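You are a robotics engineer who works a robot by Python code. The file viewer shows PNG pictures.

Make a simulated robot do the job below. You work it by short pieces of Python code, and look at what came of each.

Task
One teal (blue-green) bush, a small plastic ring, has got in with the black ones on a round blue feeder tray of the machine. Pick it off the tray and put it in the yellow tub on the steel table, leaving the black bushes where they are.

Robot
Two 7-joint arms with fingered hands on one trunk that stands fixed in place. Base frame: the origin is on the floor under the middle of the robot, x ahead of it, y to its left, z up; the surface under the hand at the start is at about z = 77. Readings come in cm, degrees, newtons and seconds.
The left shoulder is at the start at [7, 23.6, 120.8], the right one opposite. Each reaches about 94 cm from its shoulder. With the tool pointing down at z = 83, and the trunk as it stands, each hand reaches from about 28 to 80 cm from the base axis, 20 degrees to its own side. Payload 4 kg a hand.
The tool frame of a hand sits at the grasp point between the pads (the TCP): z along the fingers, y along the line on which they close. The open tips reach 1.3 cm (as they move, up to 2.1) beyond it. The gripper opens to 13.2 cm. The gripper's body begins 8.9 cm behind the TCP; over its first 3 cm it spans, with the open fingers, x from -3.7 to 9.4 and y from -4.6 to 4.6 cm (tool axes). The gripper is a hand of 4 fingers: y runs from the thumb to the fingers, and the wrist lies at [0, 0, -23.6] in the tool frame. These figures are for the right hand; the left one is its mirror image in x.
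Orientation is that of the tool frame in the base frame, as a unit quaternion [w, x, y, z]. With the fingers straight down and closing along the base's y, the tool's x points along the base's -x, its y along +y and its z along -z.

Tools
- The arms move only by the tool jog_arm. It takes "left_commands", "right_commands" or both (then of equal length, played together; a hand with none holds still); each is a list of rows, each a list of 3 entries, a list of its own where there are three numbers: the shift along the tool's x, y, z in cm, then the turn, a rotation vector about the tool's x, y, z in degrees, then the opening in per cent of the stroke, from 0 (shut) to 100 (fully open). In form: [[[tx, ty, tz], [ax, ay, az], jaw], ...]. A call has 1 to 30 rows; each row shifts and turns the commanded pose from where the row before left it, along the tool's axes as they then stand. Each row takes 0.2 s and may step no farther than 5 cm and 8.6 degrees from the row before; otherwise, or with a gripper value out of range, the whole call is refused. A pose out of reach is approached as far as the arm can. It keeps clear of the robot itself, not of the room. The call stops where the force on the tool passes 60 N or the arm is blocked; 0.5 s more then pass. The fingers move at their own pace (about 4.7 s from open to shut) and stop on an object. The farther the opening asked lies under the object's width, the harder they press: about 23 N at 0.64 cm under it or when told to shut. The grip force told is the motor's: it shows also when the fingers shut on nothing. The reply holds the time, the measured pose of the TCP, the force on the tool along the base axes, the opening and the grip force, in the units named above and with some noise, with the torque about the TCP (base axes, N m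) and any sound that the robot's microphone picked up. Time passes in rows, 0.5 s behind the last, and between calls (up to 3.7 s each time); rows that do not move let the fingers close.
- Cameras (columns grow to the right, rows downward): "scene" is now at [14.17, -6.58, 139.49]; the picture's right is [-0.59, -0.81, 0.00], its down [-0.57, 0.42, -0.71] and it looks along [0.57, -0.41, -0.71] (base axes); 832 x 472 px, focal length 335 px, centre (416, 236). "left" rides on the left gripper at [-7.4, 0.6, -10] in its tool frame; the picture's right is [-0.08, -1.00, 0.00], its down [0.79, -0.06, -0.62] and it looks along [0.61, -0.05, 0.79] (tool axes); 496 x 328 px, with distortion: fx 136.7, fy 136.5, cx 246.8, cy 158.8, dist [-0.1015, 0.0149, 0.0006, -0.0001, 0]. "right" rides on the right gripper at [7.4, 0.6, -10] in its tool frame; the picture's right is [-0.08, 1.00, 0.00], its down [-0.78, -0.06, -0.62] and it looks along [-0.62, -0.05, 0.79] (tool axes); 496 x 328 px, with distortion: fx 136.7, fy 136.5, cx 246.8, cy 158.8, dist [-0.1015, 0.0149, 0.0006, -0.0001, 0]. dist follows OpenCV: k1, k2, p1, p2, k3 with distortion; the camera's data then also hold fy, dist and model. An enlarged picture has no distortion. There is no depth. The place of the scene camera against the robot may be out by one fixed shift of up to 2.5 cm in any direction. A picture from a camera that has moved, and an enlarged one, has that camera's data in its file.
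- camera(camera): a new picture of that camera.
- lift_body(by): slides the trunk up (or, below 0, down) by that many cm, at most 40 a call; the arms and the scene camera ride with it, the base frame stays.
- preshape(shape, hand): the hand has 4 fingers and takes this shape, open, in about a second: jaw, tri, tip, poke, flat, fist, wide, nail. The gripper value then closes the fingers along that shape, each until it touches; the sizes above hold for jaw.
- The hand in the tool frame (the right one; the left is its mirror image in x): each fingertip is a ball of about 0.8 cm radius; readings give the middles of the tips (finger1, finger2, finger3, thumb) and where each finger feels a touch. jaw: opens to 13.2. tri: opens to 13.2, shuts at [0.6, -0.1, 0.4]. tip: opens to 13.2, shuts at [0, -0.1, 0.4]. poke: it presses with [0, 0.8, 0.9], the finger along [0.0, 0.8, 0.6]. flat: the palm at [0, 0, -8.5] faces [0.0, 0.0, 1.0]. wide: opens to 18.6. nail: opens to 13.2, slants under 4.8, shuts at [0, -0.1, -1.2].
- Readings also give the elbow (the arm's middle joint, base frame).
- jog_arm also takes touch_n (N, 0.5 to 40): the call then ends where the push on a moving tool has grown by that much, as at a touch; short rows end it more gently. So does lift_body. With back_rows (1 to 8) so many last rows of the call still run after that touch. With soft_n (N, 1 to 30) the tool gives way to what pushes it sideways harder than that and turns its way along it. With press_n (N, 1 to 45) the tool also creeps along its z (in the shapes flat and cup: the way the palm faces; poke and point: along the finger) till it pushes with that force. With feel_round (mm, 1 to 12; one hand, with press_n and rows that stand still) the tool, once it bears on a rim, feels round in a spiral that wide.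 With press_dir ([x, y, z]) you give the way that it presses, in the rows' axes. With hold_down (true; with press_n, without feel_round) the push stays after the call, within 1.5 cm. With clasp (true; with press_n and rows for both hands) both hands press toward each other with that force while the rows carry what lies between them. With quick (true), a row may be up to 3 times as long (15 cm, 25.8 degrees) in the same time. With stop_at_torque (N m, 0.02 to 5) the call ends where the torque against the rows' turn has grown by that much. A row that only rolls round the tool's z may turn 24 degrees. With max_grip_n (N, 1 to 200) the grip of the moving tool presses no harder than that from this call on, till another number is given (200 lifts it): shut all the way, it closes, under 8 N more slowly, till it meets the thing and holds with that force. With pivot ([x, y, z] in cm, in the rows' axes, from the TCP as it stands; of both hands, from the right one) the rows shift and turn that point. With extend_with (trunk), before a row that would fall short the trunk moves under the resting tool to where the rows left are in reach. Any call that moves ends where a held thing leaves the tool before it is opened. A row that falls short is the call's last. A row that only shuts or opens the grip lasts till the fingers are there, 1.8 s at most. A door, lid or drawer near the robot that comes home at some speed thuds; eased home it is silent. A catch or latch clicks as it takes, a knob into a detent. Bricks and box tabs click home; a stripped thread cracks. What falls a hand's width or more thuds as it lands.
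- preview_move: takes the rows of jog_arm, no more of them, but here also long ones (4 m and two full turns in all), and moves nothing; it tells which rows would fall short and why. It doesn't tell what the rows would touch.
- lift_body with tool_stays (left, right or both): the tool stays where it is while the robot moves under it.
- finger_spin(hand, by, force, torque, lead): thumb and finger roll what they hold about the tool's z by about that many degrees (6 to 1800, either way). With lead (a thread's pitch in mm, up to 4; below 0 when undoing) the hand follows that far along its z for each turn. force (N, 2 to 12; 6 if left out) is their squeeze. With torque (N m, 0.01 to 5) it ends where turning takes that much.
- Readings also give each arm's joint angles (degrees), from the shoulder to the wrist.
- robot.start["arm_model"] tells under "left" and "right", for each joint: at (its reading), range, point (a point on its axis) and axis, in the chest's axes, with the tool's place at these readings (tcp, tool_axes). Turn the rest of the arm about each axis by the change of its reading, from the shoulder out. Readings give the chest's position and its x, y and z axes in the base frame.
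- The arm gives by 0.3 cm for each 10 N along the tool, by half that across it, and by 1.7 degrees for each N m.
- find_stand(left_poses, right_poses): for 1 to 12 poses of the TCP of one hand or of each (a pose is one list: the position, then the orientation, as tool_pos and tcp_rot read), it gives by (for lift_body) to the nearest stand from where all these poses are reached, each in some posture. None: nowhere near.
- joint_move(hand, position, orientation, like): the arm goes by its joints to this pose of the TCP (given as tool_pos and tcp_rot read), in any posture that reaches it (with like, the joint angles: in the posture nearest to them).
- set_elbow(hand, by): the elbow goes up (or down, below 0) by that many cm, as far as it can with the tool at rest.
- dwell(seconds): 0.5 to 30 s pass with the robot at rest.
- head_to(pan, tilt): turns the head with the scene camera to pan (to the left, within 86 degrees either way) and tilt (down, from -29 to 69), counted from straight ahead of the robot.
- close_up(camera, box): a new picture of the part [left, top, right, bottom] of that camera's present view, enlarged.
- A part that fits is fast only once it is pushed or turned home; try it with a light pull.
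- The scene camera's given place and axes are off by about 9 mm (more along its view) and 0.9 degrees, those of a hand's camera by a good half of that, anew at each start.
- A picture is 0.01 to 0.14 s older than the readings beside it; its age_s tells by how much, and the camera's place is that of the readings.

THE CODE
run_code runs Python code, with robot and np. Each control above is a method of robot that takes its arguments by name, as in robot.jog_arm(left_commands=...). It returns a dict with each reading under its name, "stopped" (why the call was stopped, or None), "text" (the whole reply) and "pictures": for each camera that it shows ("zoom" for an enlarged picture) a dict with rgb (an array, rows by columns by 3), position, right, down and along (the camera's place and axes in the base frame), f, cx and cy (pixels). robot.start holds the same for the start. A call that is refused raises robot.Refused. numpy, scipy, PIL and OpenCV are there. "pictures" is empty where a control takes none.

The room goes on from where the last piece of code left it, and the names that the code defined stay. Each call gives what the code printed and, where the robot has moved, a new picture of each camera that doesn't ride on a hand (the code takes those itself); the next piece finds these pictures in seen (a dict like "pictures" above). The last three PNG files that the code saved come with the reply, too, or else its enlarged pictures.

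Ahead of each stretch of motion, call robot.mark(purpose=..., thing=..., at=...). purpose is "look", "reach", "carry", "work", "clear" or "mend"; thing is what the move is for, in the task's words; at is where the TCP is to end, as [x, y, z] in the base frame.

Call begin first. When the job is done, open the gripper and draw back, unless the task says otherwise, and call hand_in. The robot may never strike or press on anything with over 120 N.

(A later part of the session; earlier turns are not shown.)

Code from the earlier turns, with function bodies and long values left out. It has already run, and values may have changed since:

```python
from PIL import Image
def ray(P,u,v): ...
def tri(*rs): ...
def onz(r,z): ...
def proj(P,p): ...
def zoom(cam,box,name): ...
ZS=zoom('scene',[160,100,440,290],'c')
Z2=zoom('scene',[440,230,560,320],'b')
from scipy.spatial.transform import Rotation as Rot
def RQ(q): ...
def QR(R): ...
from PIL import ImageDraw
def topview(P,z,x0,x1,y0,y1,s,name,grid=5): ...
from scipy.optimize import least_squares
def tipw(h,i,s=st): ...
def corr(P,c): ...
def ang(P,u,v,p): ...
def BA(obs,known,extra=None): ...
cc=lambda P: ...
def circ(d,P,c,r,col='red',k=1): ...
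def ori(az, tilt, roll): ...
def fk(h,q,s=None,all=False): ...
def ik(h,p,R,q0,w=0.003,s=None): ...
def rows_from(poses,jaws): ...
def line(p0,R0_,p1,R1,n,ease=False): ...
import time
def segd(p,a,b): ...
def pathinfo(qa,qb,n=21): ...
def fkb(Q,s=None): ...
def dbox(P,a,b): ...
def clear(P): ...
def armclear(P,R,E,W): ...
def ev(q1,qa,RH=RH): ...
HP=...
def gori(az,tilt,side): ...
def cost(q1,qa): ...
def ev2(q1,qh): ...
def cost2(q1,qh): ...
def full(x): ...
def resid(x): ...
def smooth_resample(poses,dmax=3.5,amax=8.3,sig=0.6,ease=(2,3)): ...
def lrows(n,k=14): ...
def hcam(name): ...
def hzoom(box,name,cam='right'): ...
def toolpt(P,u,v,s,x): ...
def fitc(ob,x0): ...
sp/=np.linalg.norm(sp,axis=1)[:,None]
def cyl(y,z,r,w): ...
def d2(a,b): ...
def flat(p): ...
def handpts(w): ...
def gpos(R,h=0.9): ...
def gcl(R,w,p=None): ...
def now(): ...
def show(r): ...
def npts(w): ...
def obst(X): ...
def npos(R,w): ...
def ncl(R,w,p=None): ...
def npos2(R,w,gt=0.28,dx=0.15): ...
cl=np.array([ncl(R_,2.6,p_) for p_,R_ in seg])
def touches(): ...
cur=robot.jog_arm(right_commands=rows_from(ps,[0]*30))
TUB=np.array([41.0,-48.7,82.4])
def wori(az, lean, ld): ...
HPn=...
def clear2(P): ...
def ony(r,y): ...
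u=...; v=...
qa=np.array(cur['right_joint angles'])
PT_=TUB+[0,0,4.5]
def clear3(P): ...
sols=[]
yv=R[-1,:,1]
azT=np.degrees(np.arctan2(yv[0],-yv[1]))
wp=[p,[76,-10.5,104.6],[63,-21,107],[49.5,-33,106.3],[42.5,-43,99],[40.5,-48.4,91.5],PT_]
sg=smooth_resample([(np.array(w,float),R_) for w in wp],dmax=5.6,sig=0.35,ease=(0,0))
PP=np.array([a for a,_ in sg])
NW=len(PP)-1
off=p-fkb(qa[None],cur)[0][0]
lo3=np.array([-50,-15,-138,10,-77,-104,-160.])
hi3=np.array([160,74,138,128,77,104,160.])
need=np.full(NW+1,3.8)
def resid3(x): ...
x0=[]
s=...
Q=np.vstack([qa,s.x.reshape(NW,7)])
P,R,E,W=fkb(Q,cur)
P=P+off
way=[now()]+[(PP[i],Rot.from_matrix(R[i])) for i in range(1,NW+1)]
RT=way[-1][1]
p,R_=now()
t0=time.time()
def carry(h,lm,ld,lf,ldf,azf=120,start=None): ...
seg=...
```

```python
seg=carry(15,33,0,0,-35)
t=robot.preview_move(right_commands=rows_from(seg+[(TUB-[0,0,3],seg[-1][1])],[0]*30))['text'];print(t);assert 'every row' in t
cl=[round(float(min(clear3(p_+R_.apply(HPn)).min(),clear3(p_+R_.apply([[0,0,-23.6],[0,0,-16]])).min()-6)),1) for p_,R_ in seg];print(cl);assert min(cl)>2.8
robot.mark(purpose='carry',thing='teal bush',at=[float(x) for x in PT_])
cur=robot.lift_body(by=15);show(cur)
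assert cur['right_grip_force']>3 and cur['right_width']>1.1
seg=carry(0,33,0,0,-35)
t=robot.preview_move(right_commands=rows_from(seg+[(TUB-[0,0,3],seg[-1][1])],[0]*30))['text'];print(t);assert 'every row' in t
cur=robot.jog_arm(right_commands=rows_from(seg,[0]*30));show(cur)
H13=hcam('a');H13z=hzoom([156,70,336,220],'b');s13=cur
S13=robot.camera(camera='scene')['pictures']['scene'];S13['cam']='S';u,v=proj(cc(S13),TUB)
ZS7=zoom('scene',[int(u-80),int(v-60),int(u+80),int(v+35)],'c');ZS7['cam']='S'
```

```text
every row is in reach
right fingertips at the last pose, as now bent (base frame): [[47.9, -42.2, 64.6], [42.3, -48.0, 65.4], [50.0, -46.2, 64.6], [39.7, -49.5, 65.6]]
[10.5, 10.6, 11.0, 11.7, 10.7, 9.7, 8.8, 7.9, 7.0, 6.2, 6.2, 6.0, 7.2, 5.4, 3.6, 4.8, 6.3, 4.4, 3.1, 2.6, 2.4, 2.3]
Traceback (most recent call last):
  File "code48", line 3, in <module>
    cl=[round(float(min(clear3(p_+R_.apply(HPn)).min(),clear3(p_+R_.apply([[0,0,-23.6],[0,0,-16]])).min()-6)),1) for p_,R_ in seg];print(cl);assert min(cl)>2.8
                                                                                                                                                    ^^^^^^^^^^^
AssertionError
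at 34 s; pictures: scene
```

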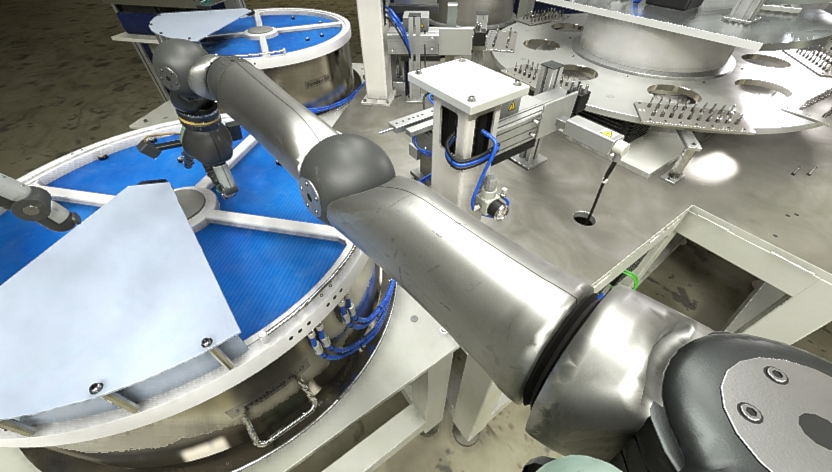

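```python
seg=carry(15,33,0,0,-35,azf=130)
t=robot.preview_move(right_commands=rows_from(seg+[(TUB-[0,0,3],seg[-1][1])],[0]*30))['text'];assert 'every row' in t
cl=[round(float(min(clear3(p_+R_.apply(HPn)).min(),clear3(p_+R_.apply([[0,0,-23.6],[0,0,-16]])).min()-6)),1) for p_,R_ in seg];print(cl);assert min(cl)>2.8
robot.mark(purpose='carry',thing='teal bush',at=[float(x) for x in PT_])
cur=robot.lift_body(by=15);show(cur)
assert cur['right_grip_force']>3 and cur['right_width']>1.1
seg=carry(0,33,0,0,-35,azf=130)
t=robot.preview_move(right_commands=rows_from(seg+[(TUB-[0,0,3],seg[-1][1])],[0]*30))['text'];print(t);assert 'every row' in t
cur=robot.jog_arm(right_commands=rows_from(seg,[0]*30));show(cur)
H13=hcam('a');H13z=hzoom([146,60,346,220],'b');s13=cur
S13=robot.camera(camera='scene')['pictures']['scene'];S13['cam']='S';u,v=proj(cc(S13),TUB)
ZS7=zoom('scene',[int(u-80),int(v-60),int(u+80),int(v+35)],'c');ZS7['cam']='S'
```

```text
[10.5, 10.6, 11.0, 11.7, 10.7, 9.7, 8.8, 7.9, 7.0, 6.2, 6.2, 6.0, 7.2, 5.2, 3.3, 4.7, 7.6, 6.2, 4.8, 4.1, 3.7, 3.6]
t: 36.9
right_tool_pos: [79.91, -7.51, 115.54]
right_tcp_rot: [0.019, 0.648, 0.753, 0.113]
right_wrist_force: [-0.8, 0.3, -0.2]
right_wrist_torque: [0.01, 0.01, 0.01]
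right_width: 1.26
right_grip_force: 5.2
right_shape: nail
right_fingertips: [[2.29, 9.14, -0.32], [0.02, 1.41, -1.07], [-2.36, 9.06, -0.16], [0.03, -1.58, -1.34]]
right_touch: [-, [0.0, 0.79, -0.51], -, [-0.03, -0.9, -0.5]]
right_joint angles: [83.4, -7.6, 5.8, 17.3, -35.6, -89.2, 33.3]
right_elbow: [41.26, -18.99, 135.0]
every row is in reach
right fingertips at the last pose, as now bent (base frame): [[46.7, -41.1, 79.7], [42.2, -47.8, 80.5], [49.5, -44.7, 79.6], [39.9, -49.8, 80.7]]
t: 42.6
right_tool_pos: [40.95, -48.75, 86.86]
right_tcp_rot: [0.004, 0.423, 0.906, 0.0]
right_wrist_force: [0.4, 0.4, -0.4]
right_wrist_torque: [-0.05, 0.04, -0.02]
right_width: 1.24
right_grip_force: 4.7
right_shape: nail
right_fingertips: [[2.29, 9.14, -0.32], [0.02, 1.41, -1.07], [-2.36, 9.06, -0.16], [0.03, -1.58, -1.34]]
right_touch: [-, [0.05, 0.82, -0.44], -, [0.02, -1.0, -0.42]]
right_joint angles: [5.0, 3.9, 36.3, 103.2, 0.9, -109.0, -77.3]
right_elbow: [12.5, -27.91, 101.68]
right joints allow a turn about the tool's z of: [280.0, -130.0]
c (472, 832, 3) 1665.3 68.2 -79.5
at 43 s; pictures: scene, a.png, b.png, c.png
```

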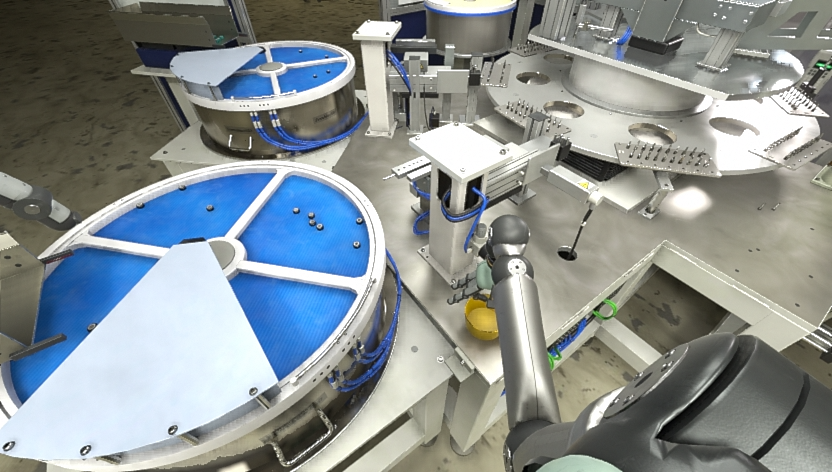

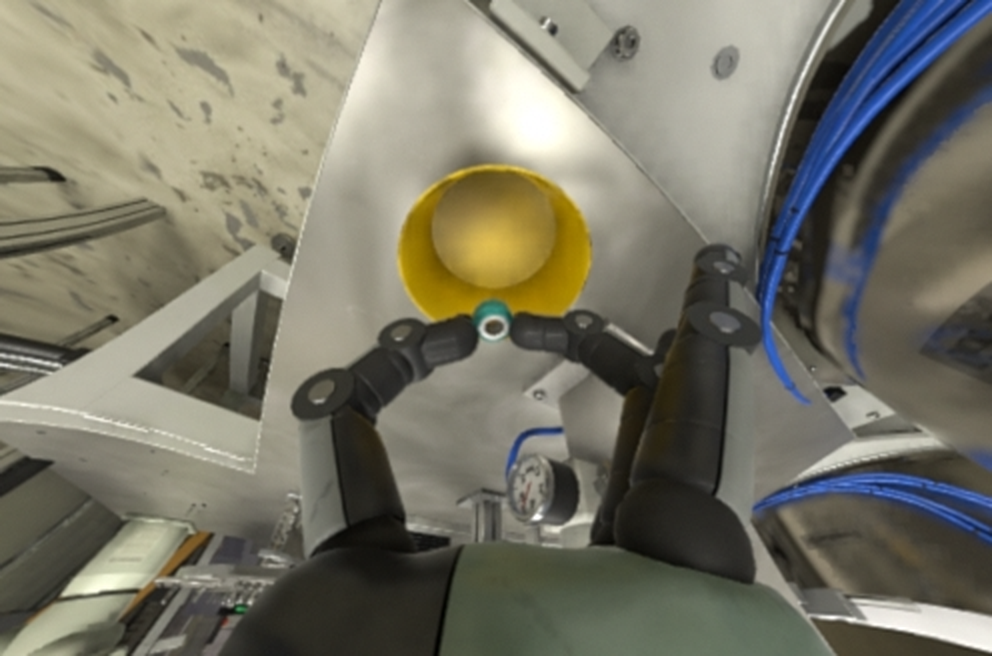

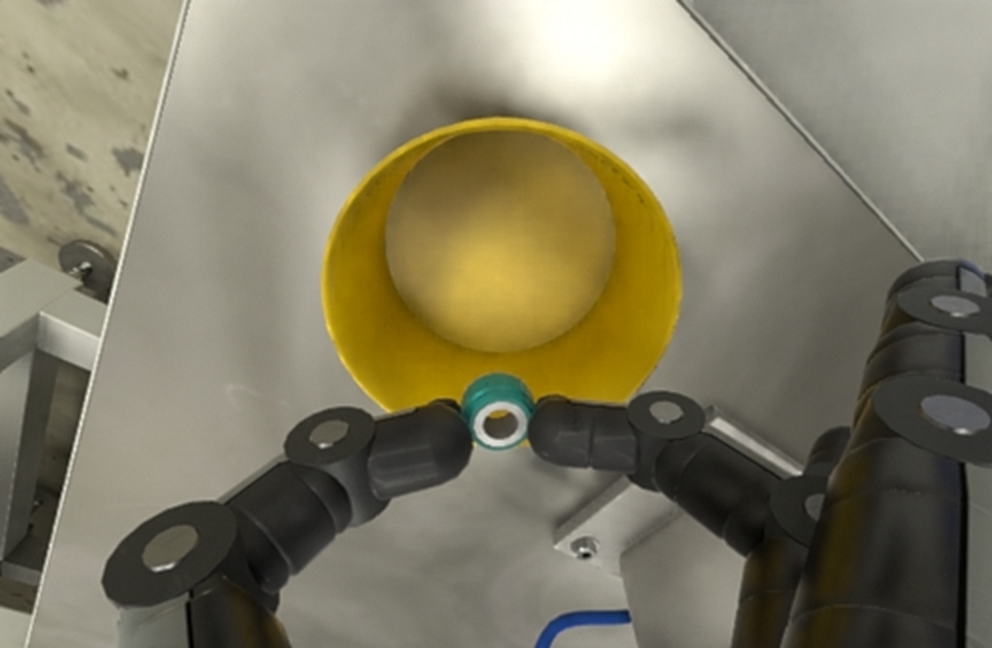

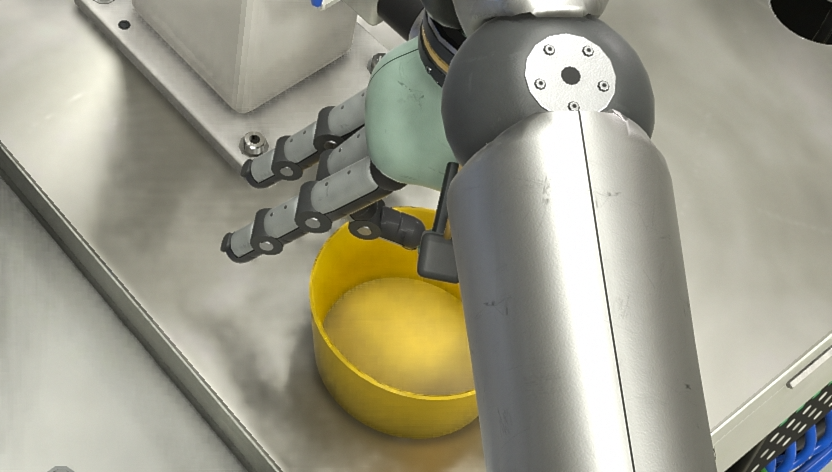

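```python
rim,res_=fitc([(H13z,u/2,v/2) for u,v in ((498,117),(400,147),(340,212),(321,285),(340,360),(380,405),(590,142),(655,203),(682,285),(665,350))]+[(ZS7,u,v) for u,v in ((310,295),(325,240),(330,346),(380,384),(440,396))]+[(Z2,u,v) for u,v in ((262,222),(534,262),(375,137),(420,351))],[41,-48.7,82.4,5.6]);print(rim,res_)
print('floor',fitc([(H13z,u/2,v/2) for u,v in ((386,240),(500,352),(615,240),(420,320),(580,322),(420,158))]+[(ZS7,u,v) for u,v in ((325,318),(360,284),(405,277),(450,292))],[41,-48.7,77.4,4.6]))
p,R=now()
kt=toolpt(H13z,329/2,434/2,cur,1.05);kt2=toolpt(H13z,171/2,547/2,cur,1.1);kf=toolpt(H13z,666/2,411/2,cur,.95);kf2=toolpt(H13z,823/2,507/2,cur,1.0);print(kt,kt2,kf,kf2)
print('rim centre in tool',R.inv().apply(rim[:3]-p))
def fing(d):
    a=[cyl(kt[1]-d,kt[2],1.02,1),cyl(kt2[1]-.6*d,kt2[2],1.15,1.1),cyl(kf[1]+d,kf[2],.85,.9),cyl(kf2[1]+.6*d,kf2[2],1,1)]
    for t in np.linspace(0,1,8):
        a+= [(kt+[0,-d,0])*[0,1,1]*(1-t)+(kt2+[0,-.6*d,0])*[0,1,1]*t+1.0*sp,(kf+[0,d,0])*[0,1,1]*(1-t)+(kf2+[0,.6*d,0])*[0,1,1]*t+.9*sp]
        a+= [np.array([x,9.1,-.2])*(1-t)+np.array([x,5.8,-5.2])*t+1.0*sp for x in (-2.3,2.3)]
    return np.vstack(a)
F_=fing(0.4)
for dep in (1.5,2,2.5,3):
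    out=[]
    for oy in (0,.25,.5):
        pc=rim[:3]+R.apply([0,oy,dep]);X=pc+R.apply(F_);rr_=np.linalg.norm(X[:,:2]-rim[:2],axis=1)
        wall=rim[3]-0.1-0.15*np.maximum(0,rim[2]-X[:,2])
        out.append(d2(np.abs(rr_-wall)-0.1,X[:,2]-rim[2]).min().round(2))
    print(dep,out)
```

```text
[ 41.02 -48.68  82.54   5.61] [ 0.03 -0.01 -0.04 -0.01  0.05  0.02 -0.04 -0.05  0.09  0.08 -0.03  0.02  0.01 -0.06 -0.09 -0.01  0.02 -0.13  0.13]
floor (array([ 40.9 , -48.41,  77.99,   4.42]), array([-0.02,  0.06, -0.01,  0.03,  0.1 ,  0.  ,  0.01, -0.09, -0.08, -0.01]))
[ 1.05 -3.5  -2.09] [ 1.1  -5.48 -4.82] [ 0.95  3.56 -1.95] [ 1.    5.34 -4.69]
rim centre in tool [0.04004108 0.08398744 4.32013227]
1.5 [np.float64(0.5), np.float64(0.36), np.float64(0.15)]
2 [np.float64(0.32), np.float64(0.16), np.float64(-0.04)]
2.5 [np.float64(0.07), np.float64(-0.06), np.float64(-0.1)]
3 [np.float64(-0.1), np.float64(-0.1), np.float64(-0.1)]
at 43 s; pictures: none, as the robot has not moved
```

```python
p,R=now();pe=rim[:3]-[0,0,1.9]
seg=smooth_resample([(p,R),(pe,R)],dmax=1.0,sig=0,ease=(1,2))
robot.mark(purpose='carry',thing='teal bush',at=[float(x) for x in pe])
cur=robot.jog_arm(right_commands=rows_from(seg,[0]*30),touch_n=3);show(cur)
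assert cur['stopped'] is None and np.linalg.norm(now()[0]-pe)<0.5
robot.mark(purpose='clear',thing='teal bush',at=[float(x) for x in pe])
cur=robot.jog_arm(right_commands=[[[0,0,0],[0,0,0],15]]);show(cur)
H14z=hzoom([146,60,346,220],'b')
```

```text
t: 46.4
right_tool_pos: [41.19, -48.61, 80.61]
right_tcp_rot: [0.003, 0.422, 0.906, 0.0]
right_wrist_force: [0.5, -0.1, -0.3]
right_wrist_torque: [0.0, 0.0, 0.02]
right_width: 1.24
right_grip_force: 4.6
right_shape: nail
right_fingertips: [[2.29, 9.14, -0.32], [0.02, 1.41, -1.07], [-2.36, 9.06, -0.16], [0.03, -1.58, -1.34]]
right_touch: [-, [-0.01, 0.74, -0.47], -, [0.03, -0.94, -0.41]]
right_joint angles: [4.0, 2.9, 36.1, 94.7, 0.6, -99.2, -76.7]
right_elbow: [11.68, -27.16, 101.34]
right joints allow a turn about the tool's z of: [300.0, -150.0]
t: 47.6
right_tool_pos: [41.19, -48.61, 80.62]
right_tcp_rot: [0.003, 0.422, 0.906, 0.0]
right_wrist_force: [0.1, 0.2, -0.4]
right_mean force: [0.32, 0.08, 0.09]
right_wrist_torque: [0.01, -0.03, 0.0]
right_width: 1.95
right_grip_force: 0.0
right_shape: nail
right_fingertips: [[2.19, 9.98, -1.03], [-0.03, 1.82, -1.02], [-2.3, 9.96, -0.96], [-0.01, -1.82, -1.3]]
right_joint angles: [4.0, 2.9, 36.1, 94.7, 0.6, -99.2, -76.7]
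right_elbow: [11.68, -27.16, 101.34]
right joints allow a turn about the tool's z of: [300.0, -150.0]
at 48 s; pictures: scene, b.png
```

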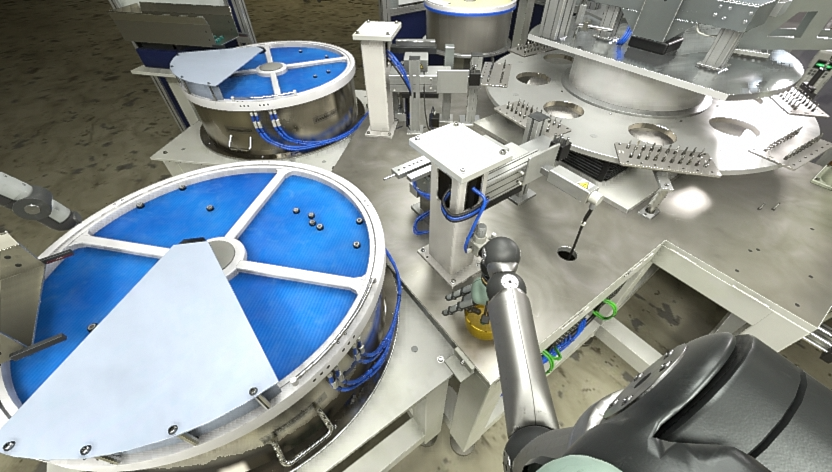

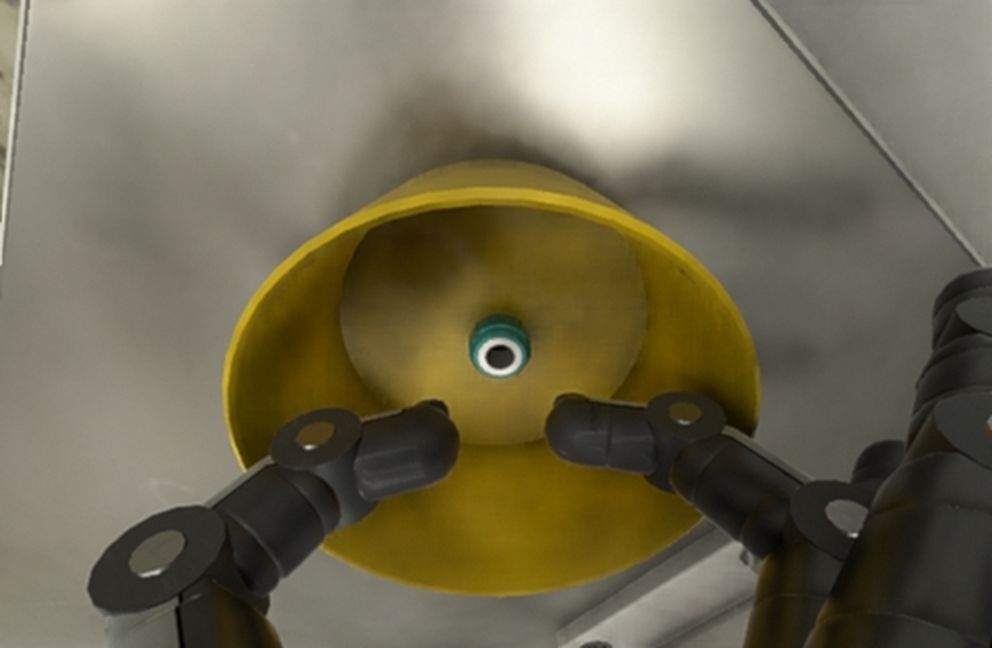

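```python
p,R=now()
way=[(p,R),(p+[0,0,5.5],R),(np.array([41,-48.4,92]),wori(130,7,-35)),(np.array([41,-47.5,99]),wori(130,20,-35))]
seg=smooth_resample(way,dmax=2.2,amax=5,sig=0.3,ease=(1,2))
jw=[15 if a[2]<86 else 100 for a,_ in seg[1:]]
print([round(float(clear3(p_+R_.apply(np.vstack([HPn,HP]))).min()),1) for p_,R_ in seg],jw)
rr=rows_from(seg,jw);t=robot.preview_move(right_commands=rr)['text'];print(t);assert 'every row' in t
robot.mark(purpose='clear',thing='yellow tub',at=[41,-47.5,99])
cur=robot.jog_arm(right_commands=rr,max_grip_n=200);show(cur)
Hf=hcam('a');u,v=proj(cc(Hf),[41,-48.6,79]);Hfz=hzoom([u-60,v-40,u+60,v+40],'b')
Zf=zoom('scene',[60,150,400,343],'c');Zf['cam']='S'
im=Image.fromarray(Zf['rgb']);d=ImageDraw.Draw(im)
for px in ((362,150),(404,161),(406,179),(428,189),(541,175),(531,233),(119,145),(47,97)):
    u,v=proj(cc(Zf),onz(ray(cc(ZS),*px),98.72));d.ellipse([u-12,v-12,u+12,v+12],outline='red')
im.save('c.png')
```

```text
[3.5, 3.5, 3.5, 3.5, 3.6, 3.7, 3.8, 4.0, 4.3, 4.5, 4.6] [15, 15, 100, 100, 100, 100, 100, 100, 100, 100]
every row is in reach
right fingertips at the last pose, as now bent (base frame): [[46.9, -39.2, 100.1], [42.1, -46.2, 100.3], [49.7, -42.5, 101.6], [39.2, -48.5, 100.1]]
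t: 50.0
right_tool_pos: [41.0, -47.45, 99.11]
right_tcp_rot: [0.171, 0.416, 0.893, -0.03]
right_wrist_force: [0.8, 0.2, 0.3]
right_wrist_torque: [0.01, -0.02, -0.03]
right_width: 13.19
right_grip_force: 0.1
right_shape: nail
right_fingertips: [[2.31, 10.13, -1.08], [0.05, 7.34, 0.43], [-2.25, 10.11, -0.98], [0.0, -7.62, 0.41]]
right_joint angles: [0.2, 0.9, 34.6, 128.7, 1.6, -109.3, -75.9]
right_elbow: [9.58, -25.91, 101.0]
right joints allow a turn about the tool's z of: [260.0, -100.0]
c (472, 832, 3) 819.7 870.9 210.3
at 50 s; pictures: scene, a.png, b.png, c.png
```

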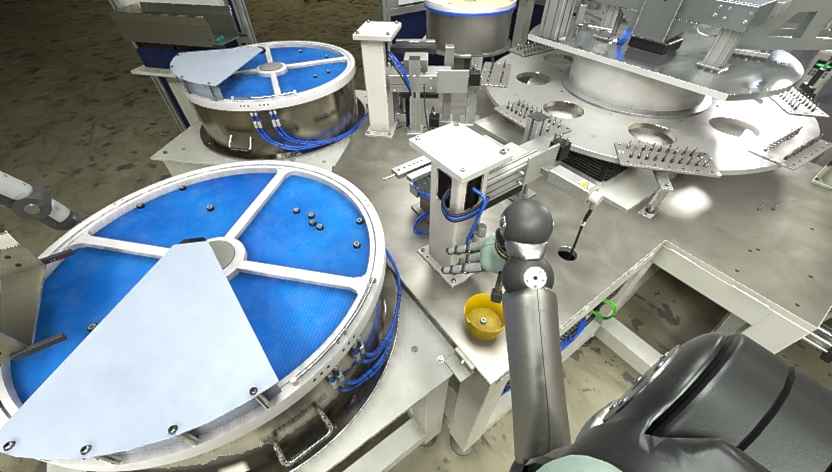

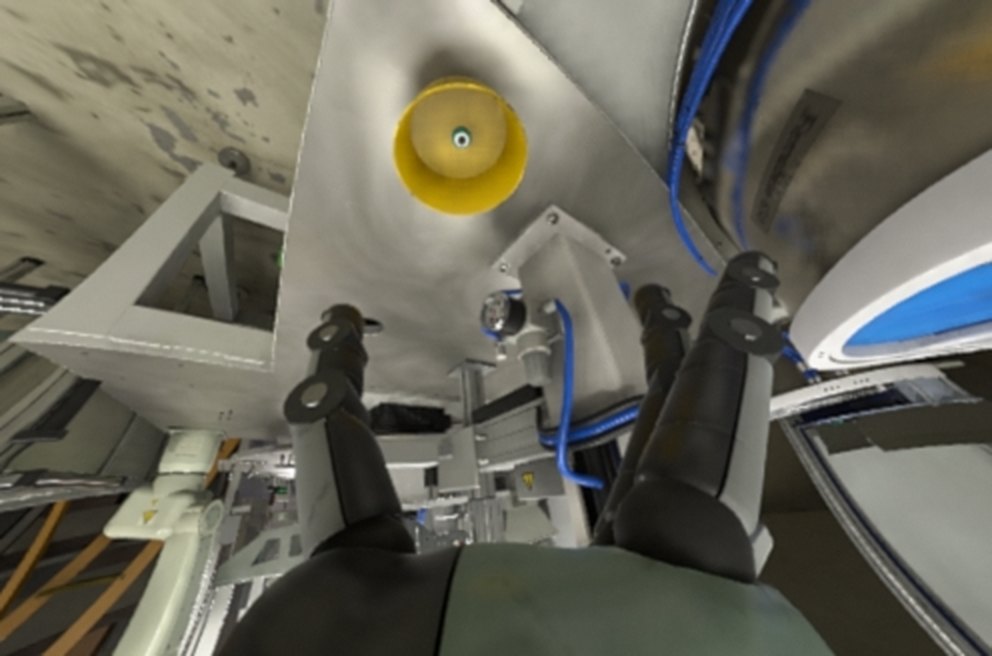

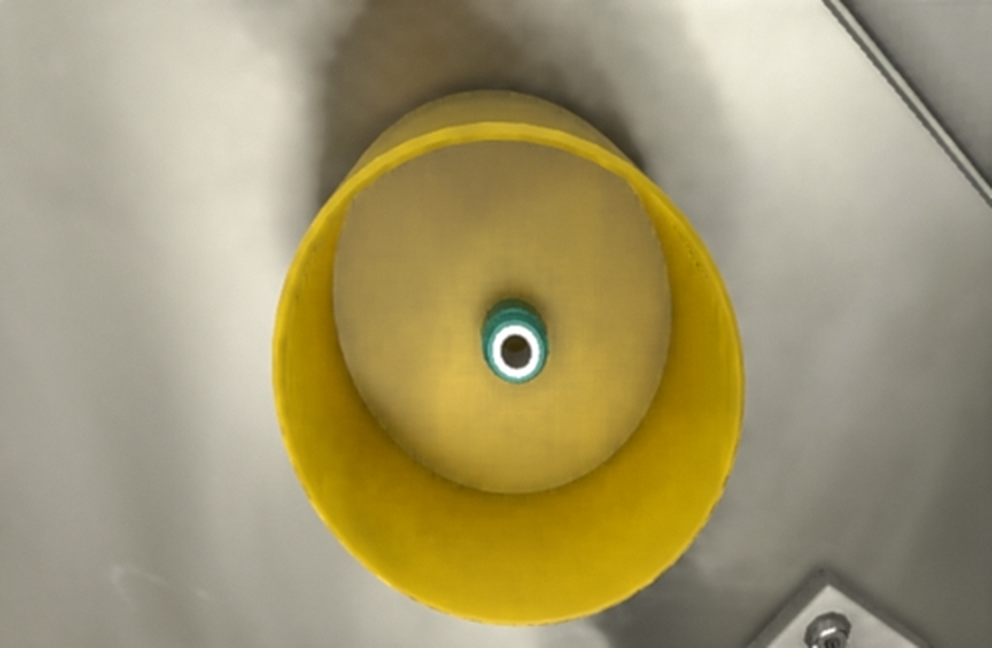

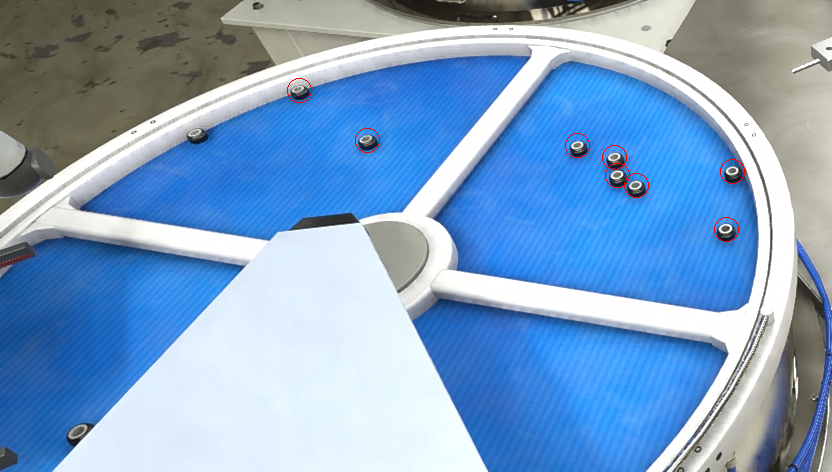

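Request:
hand_in()

```text
Handed in.
```

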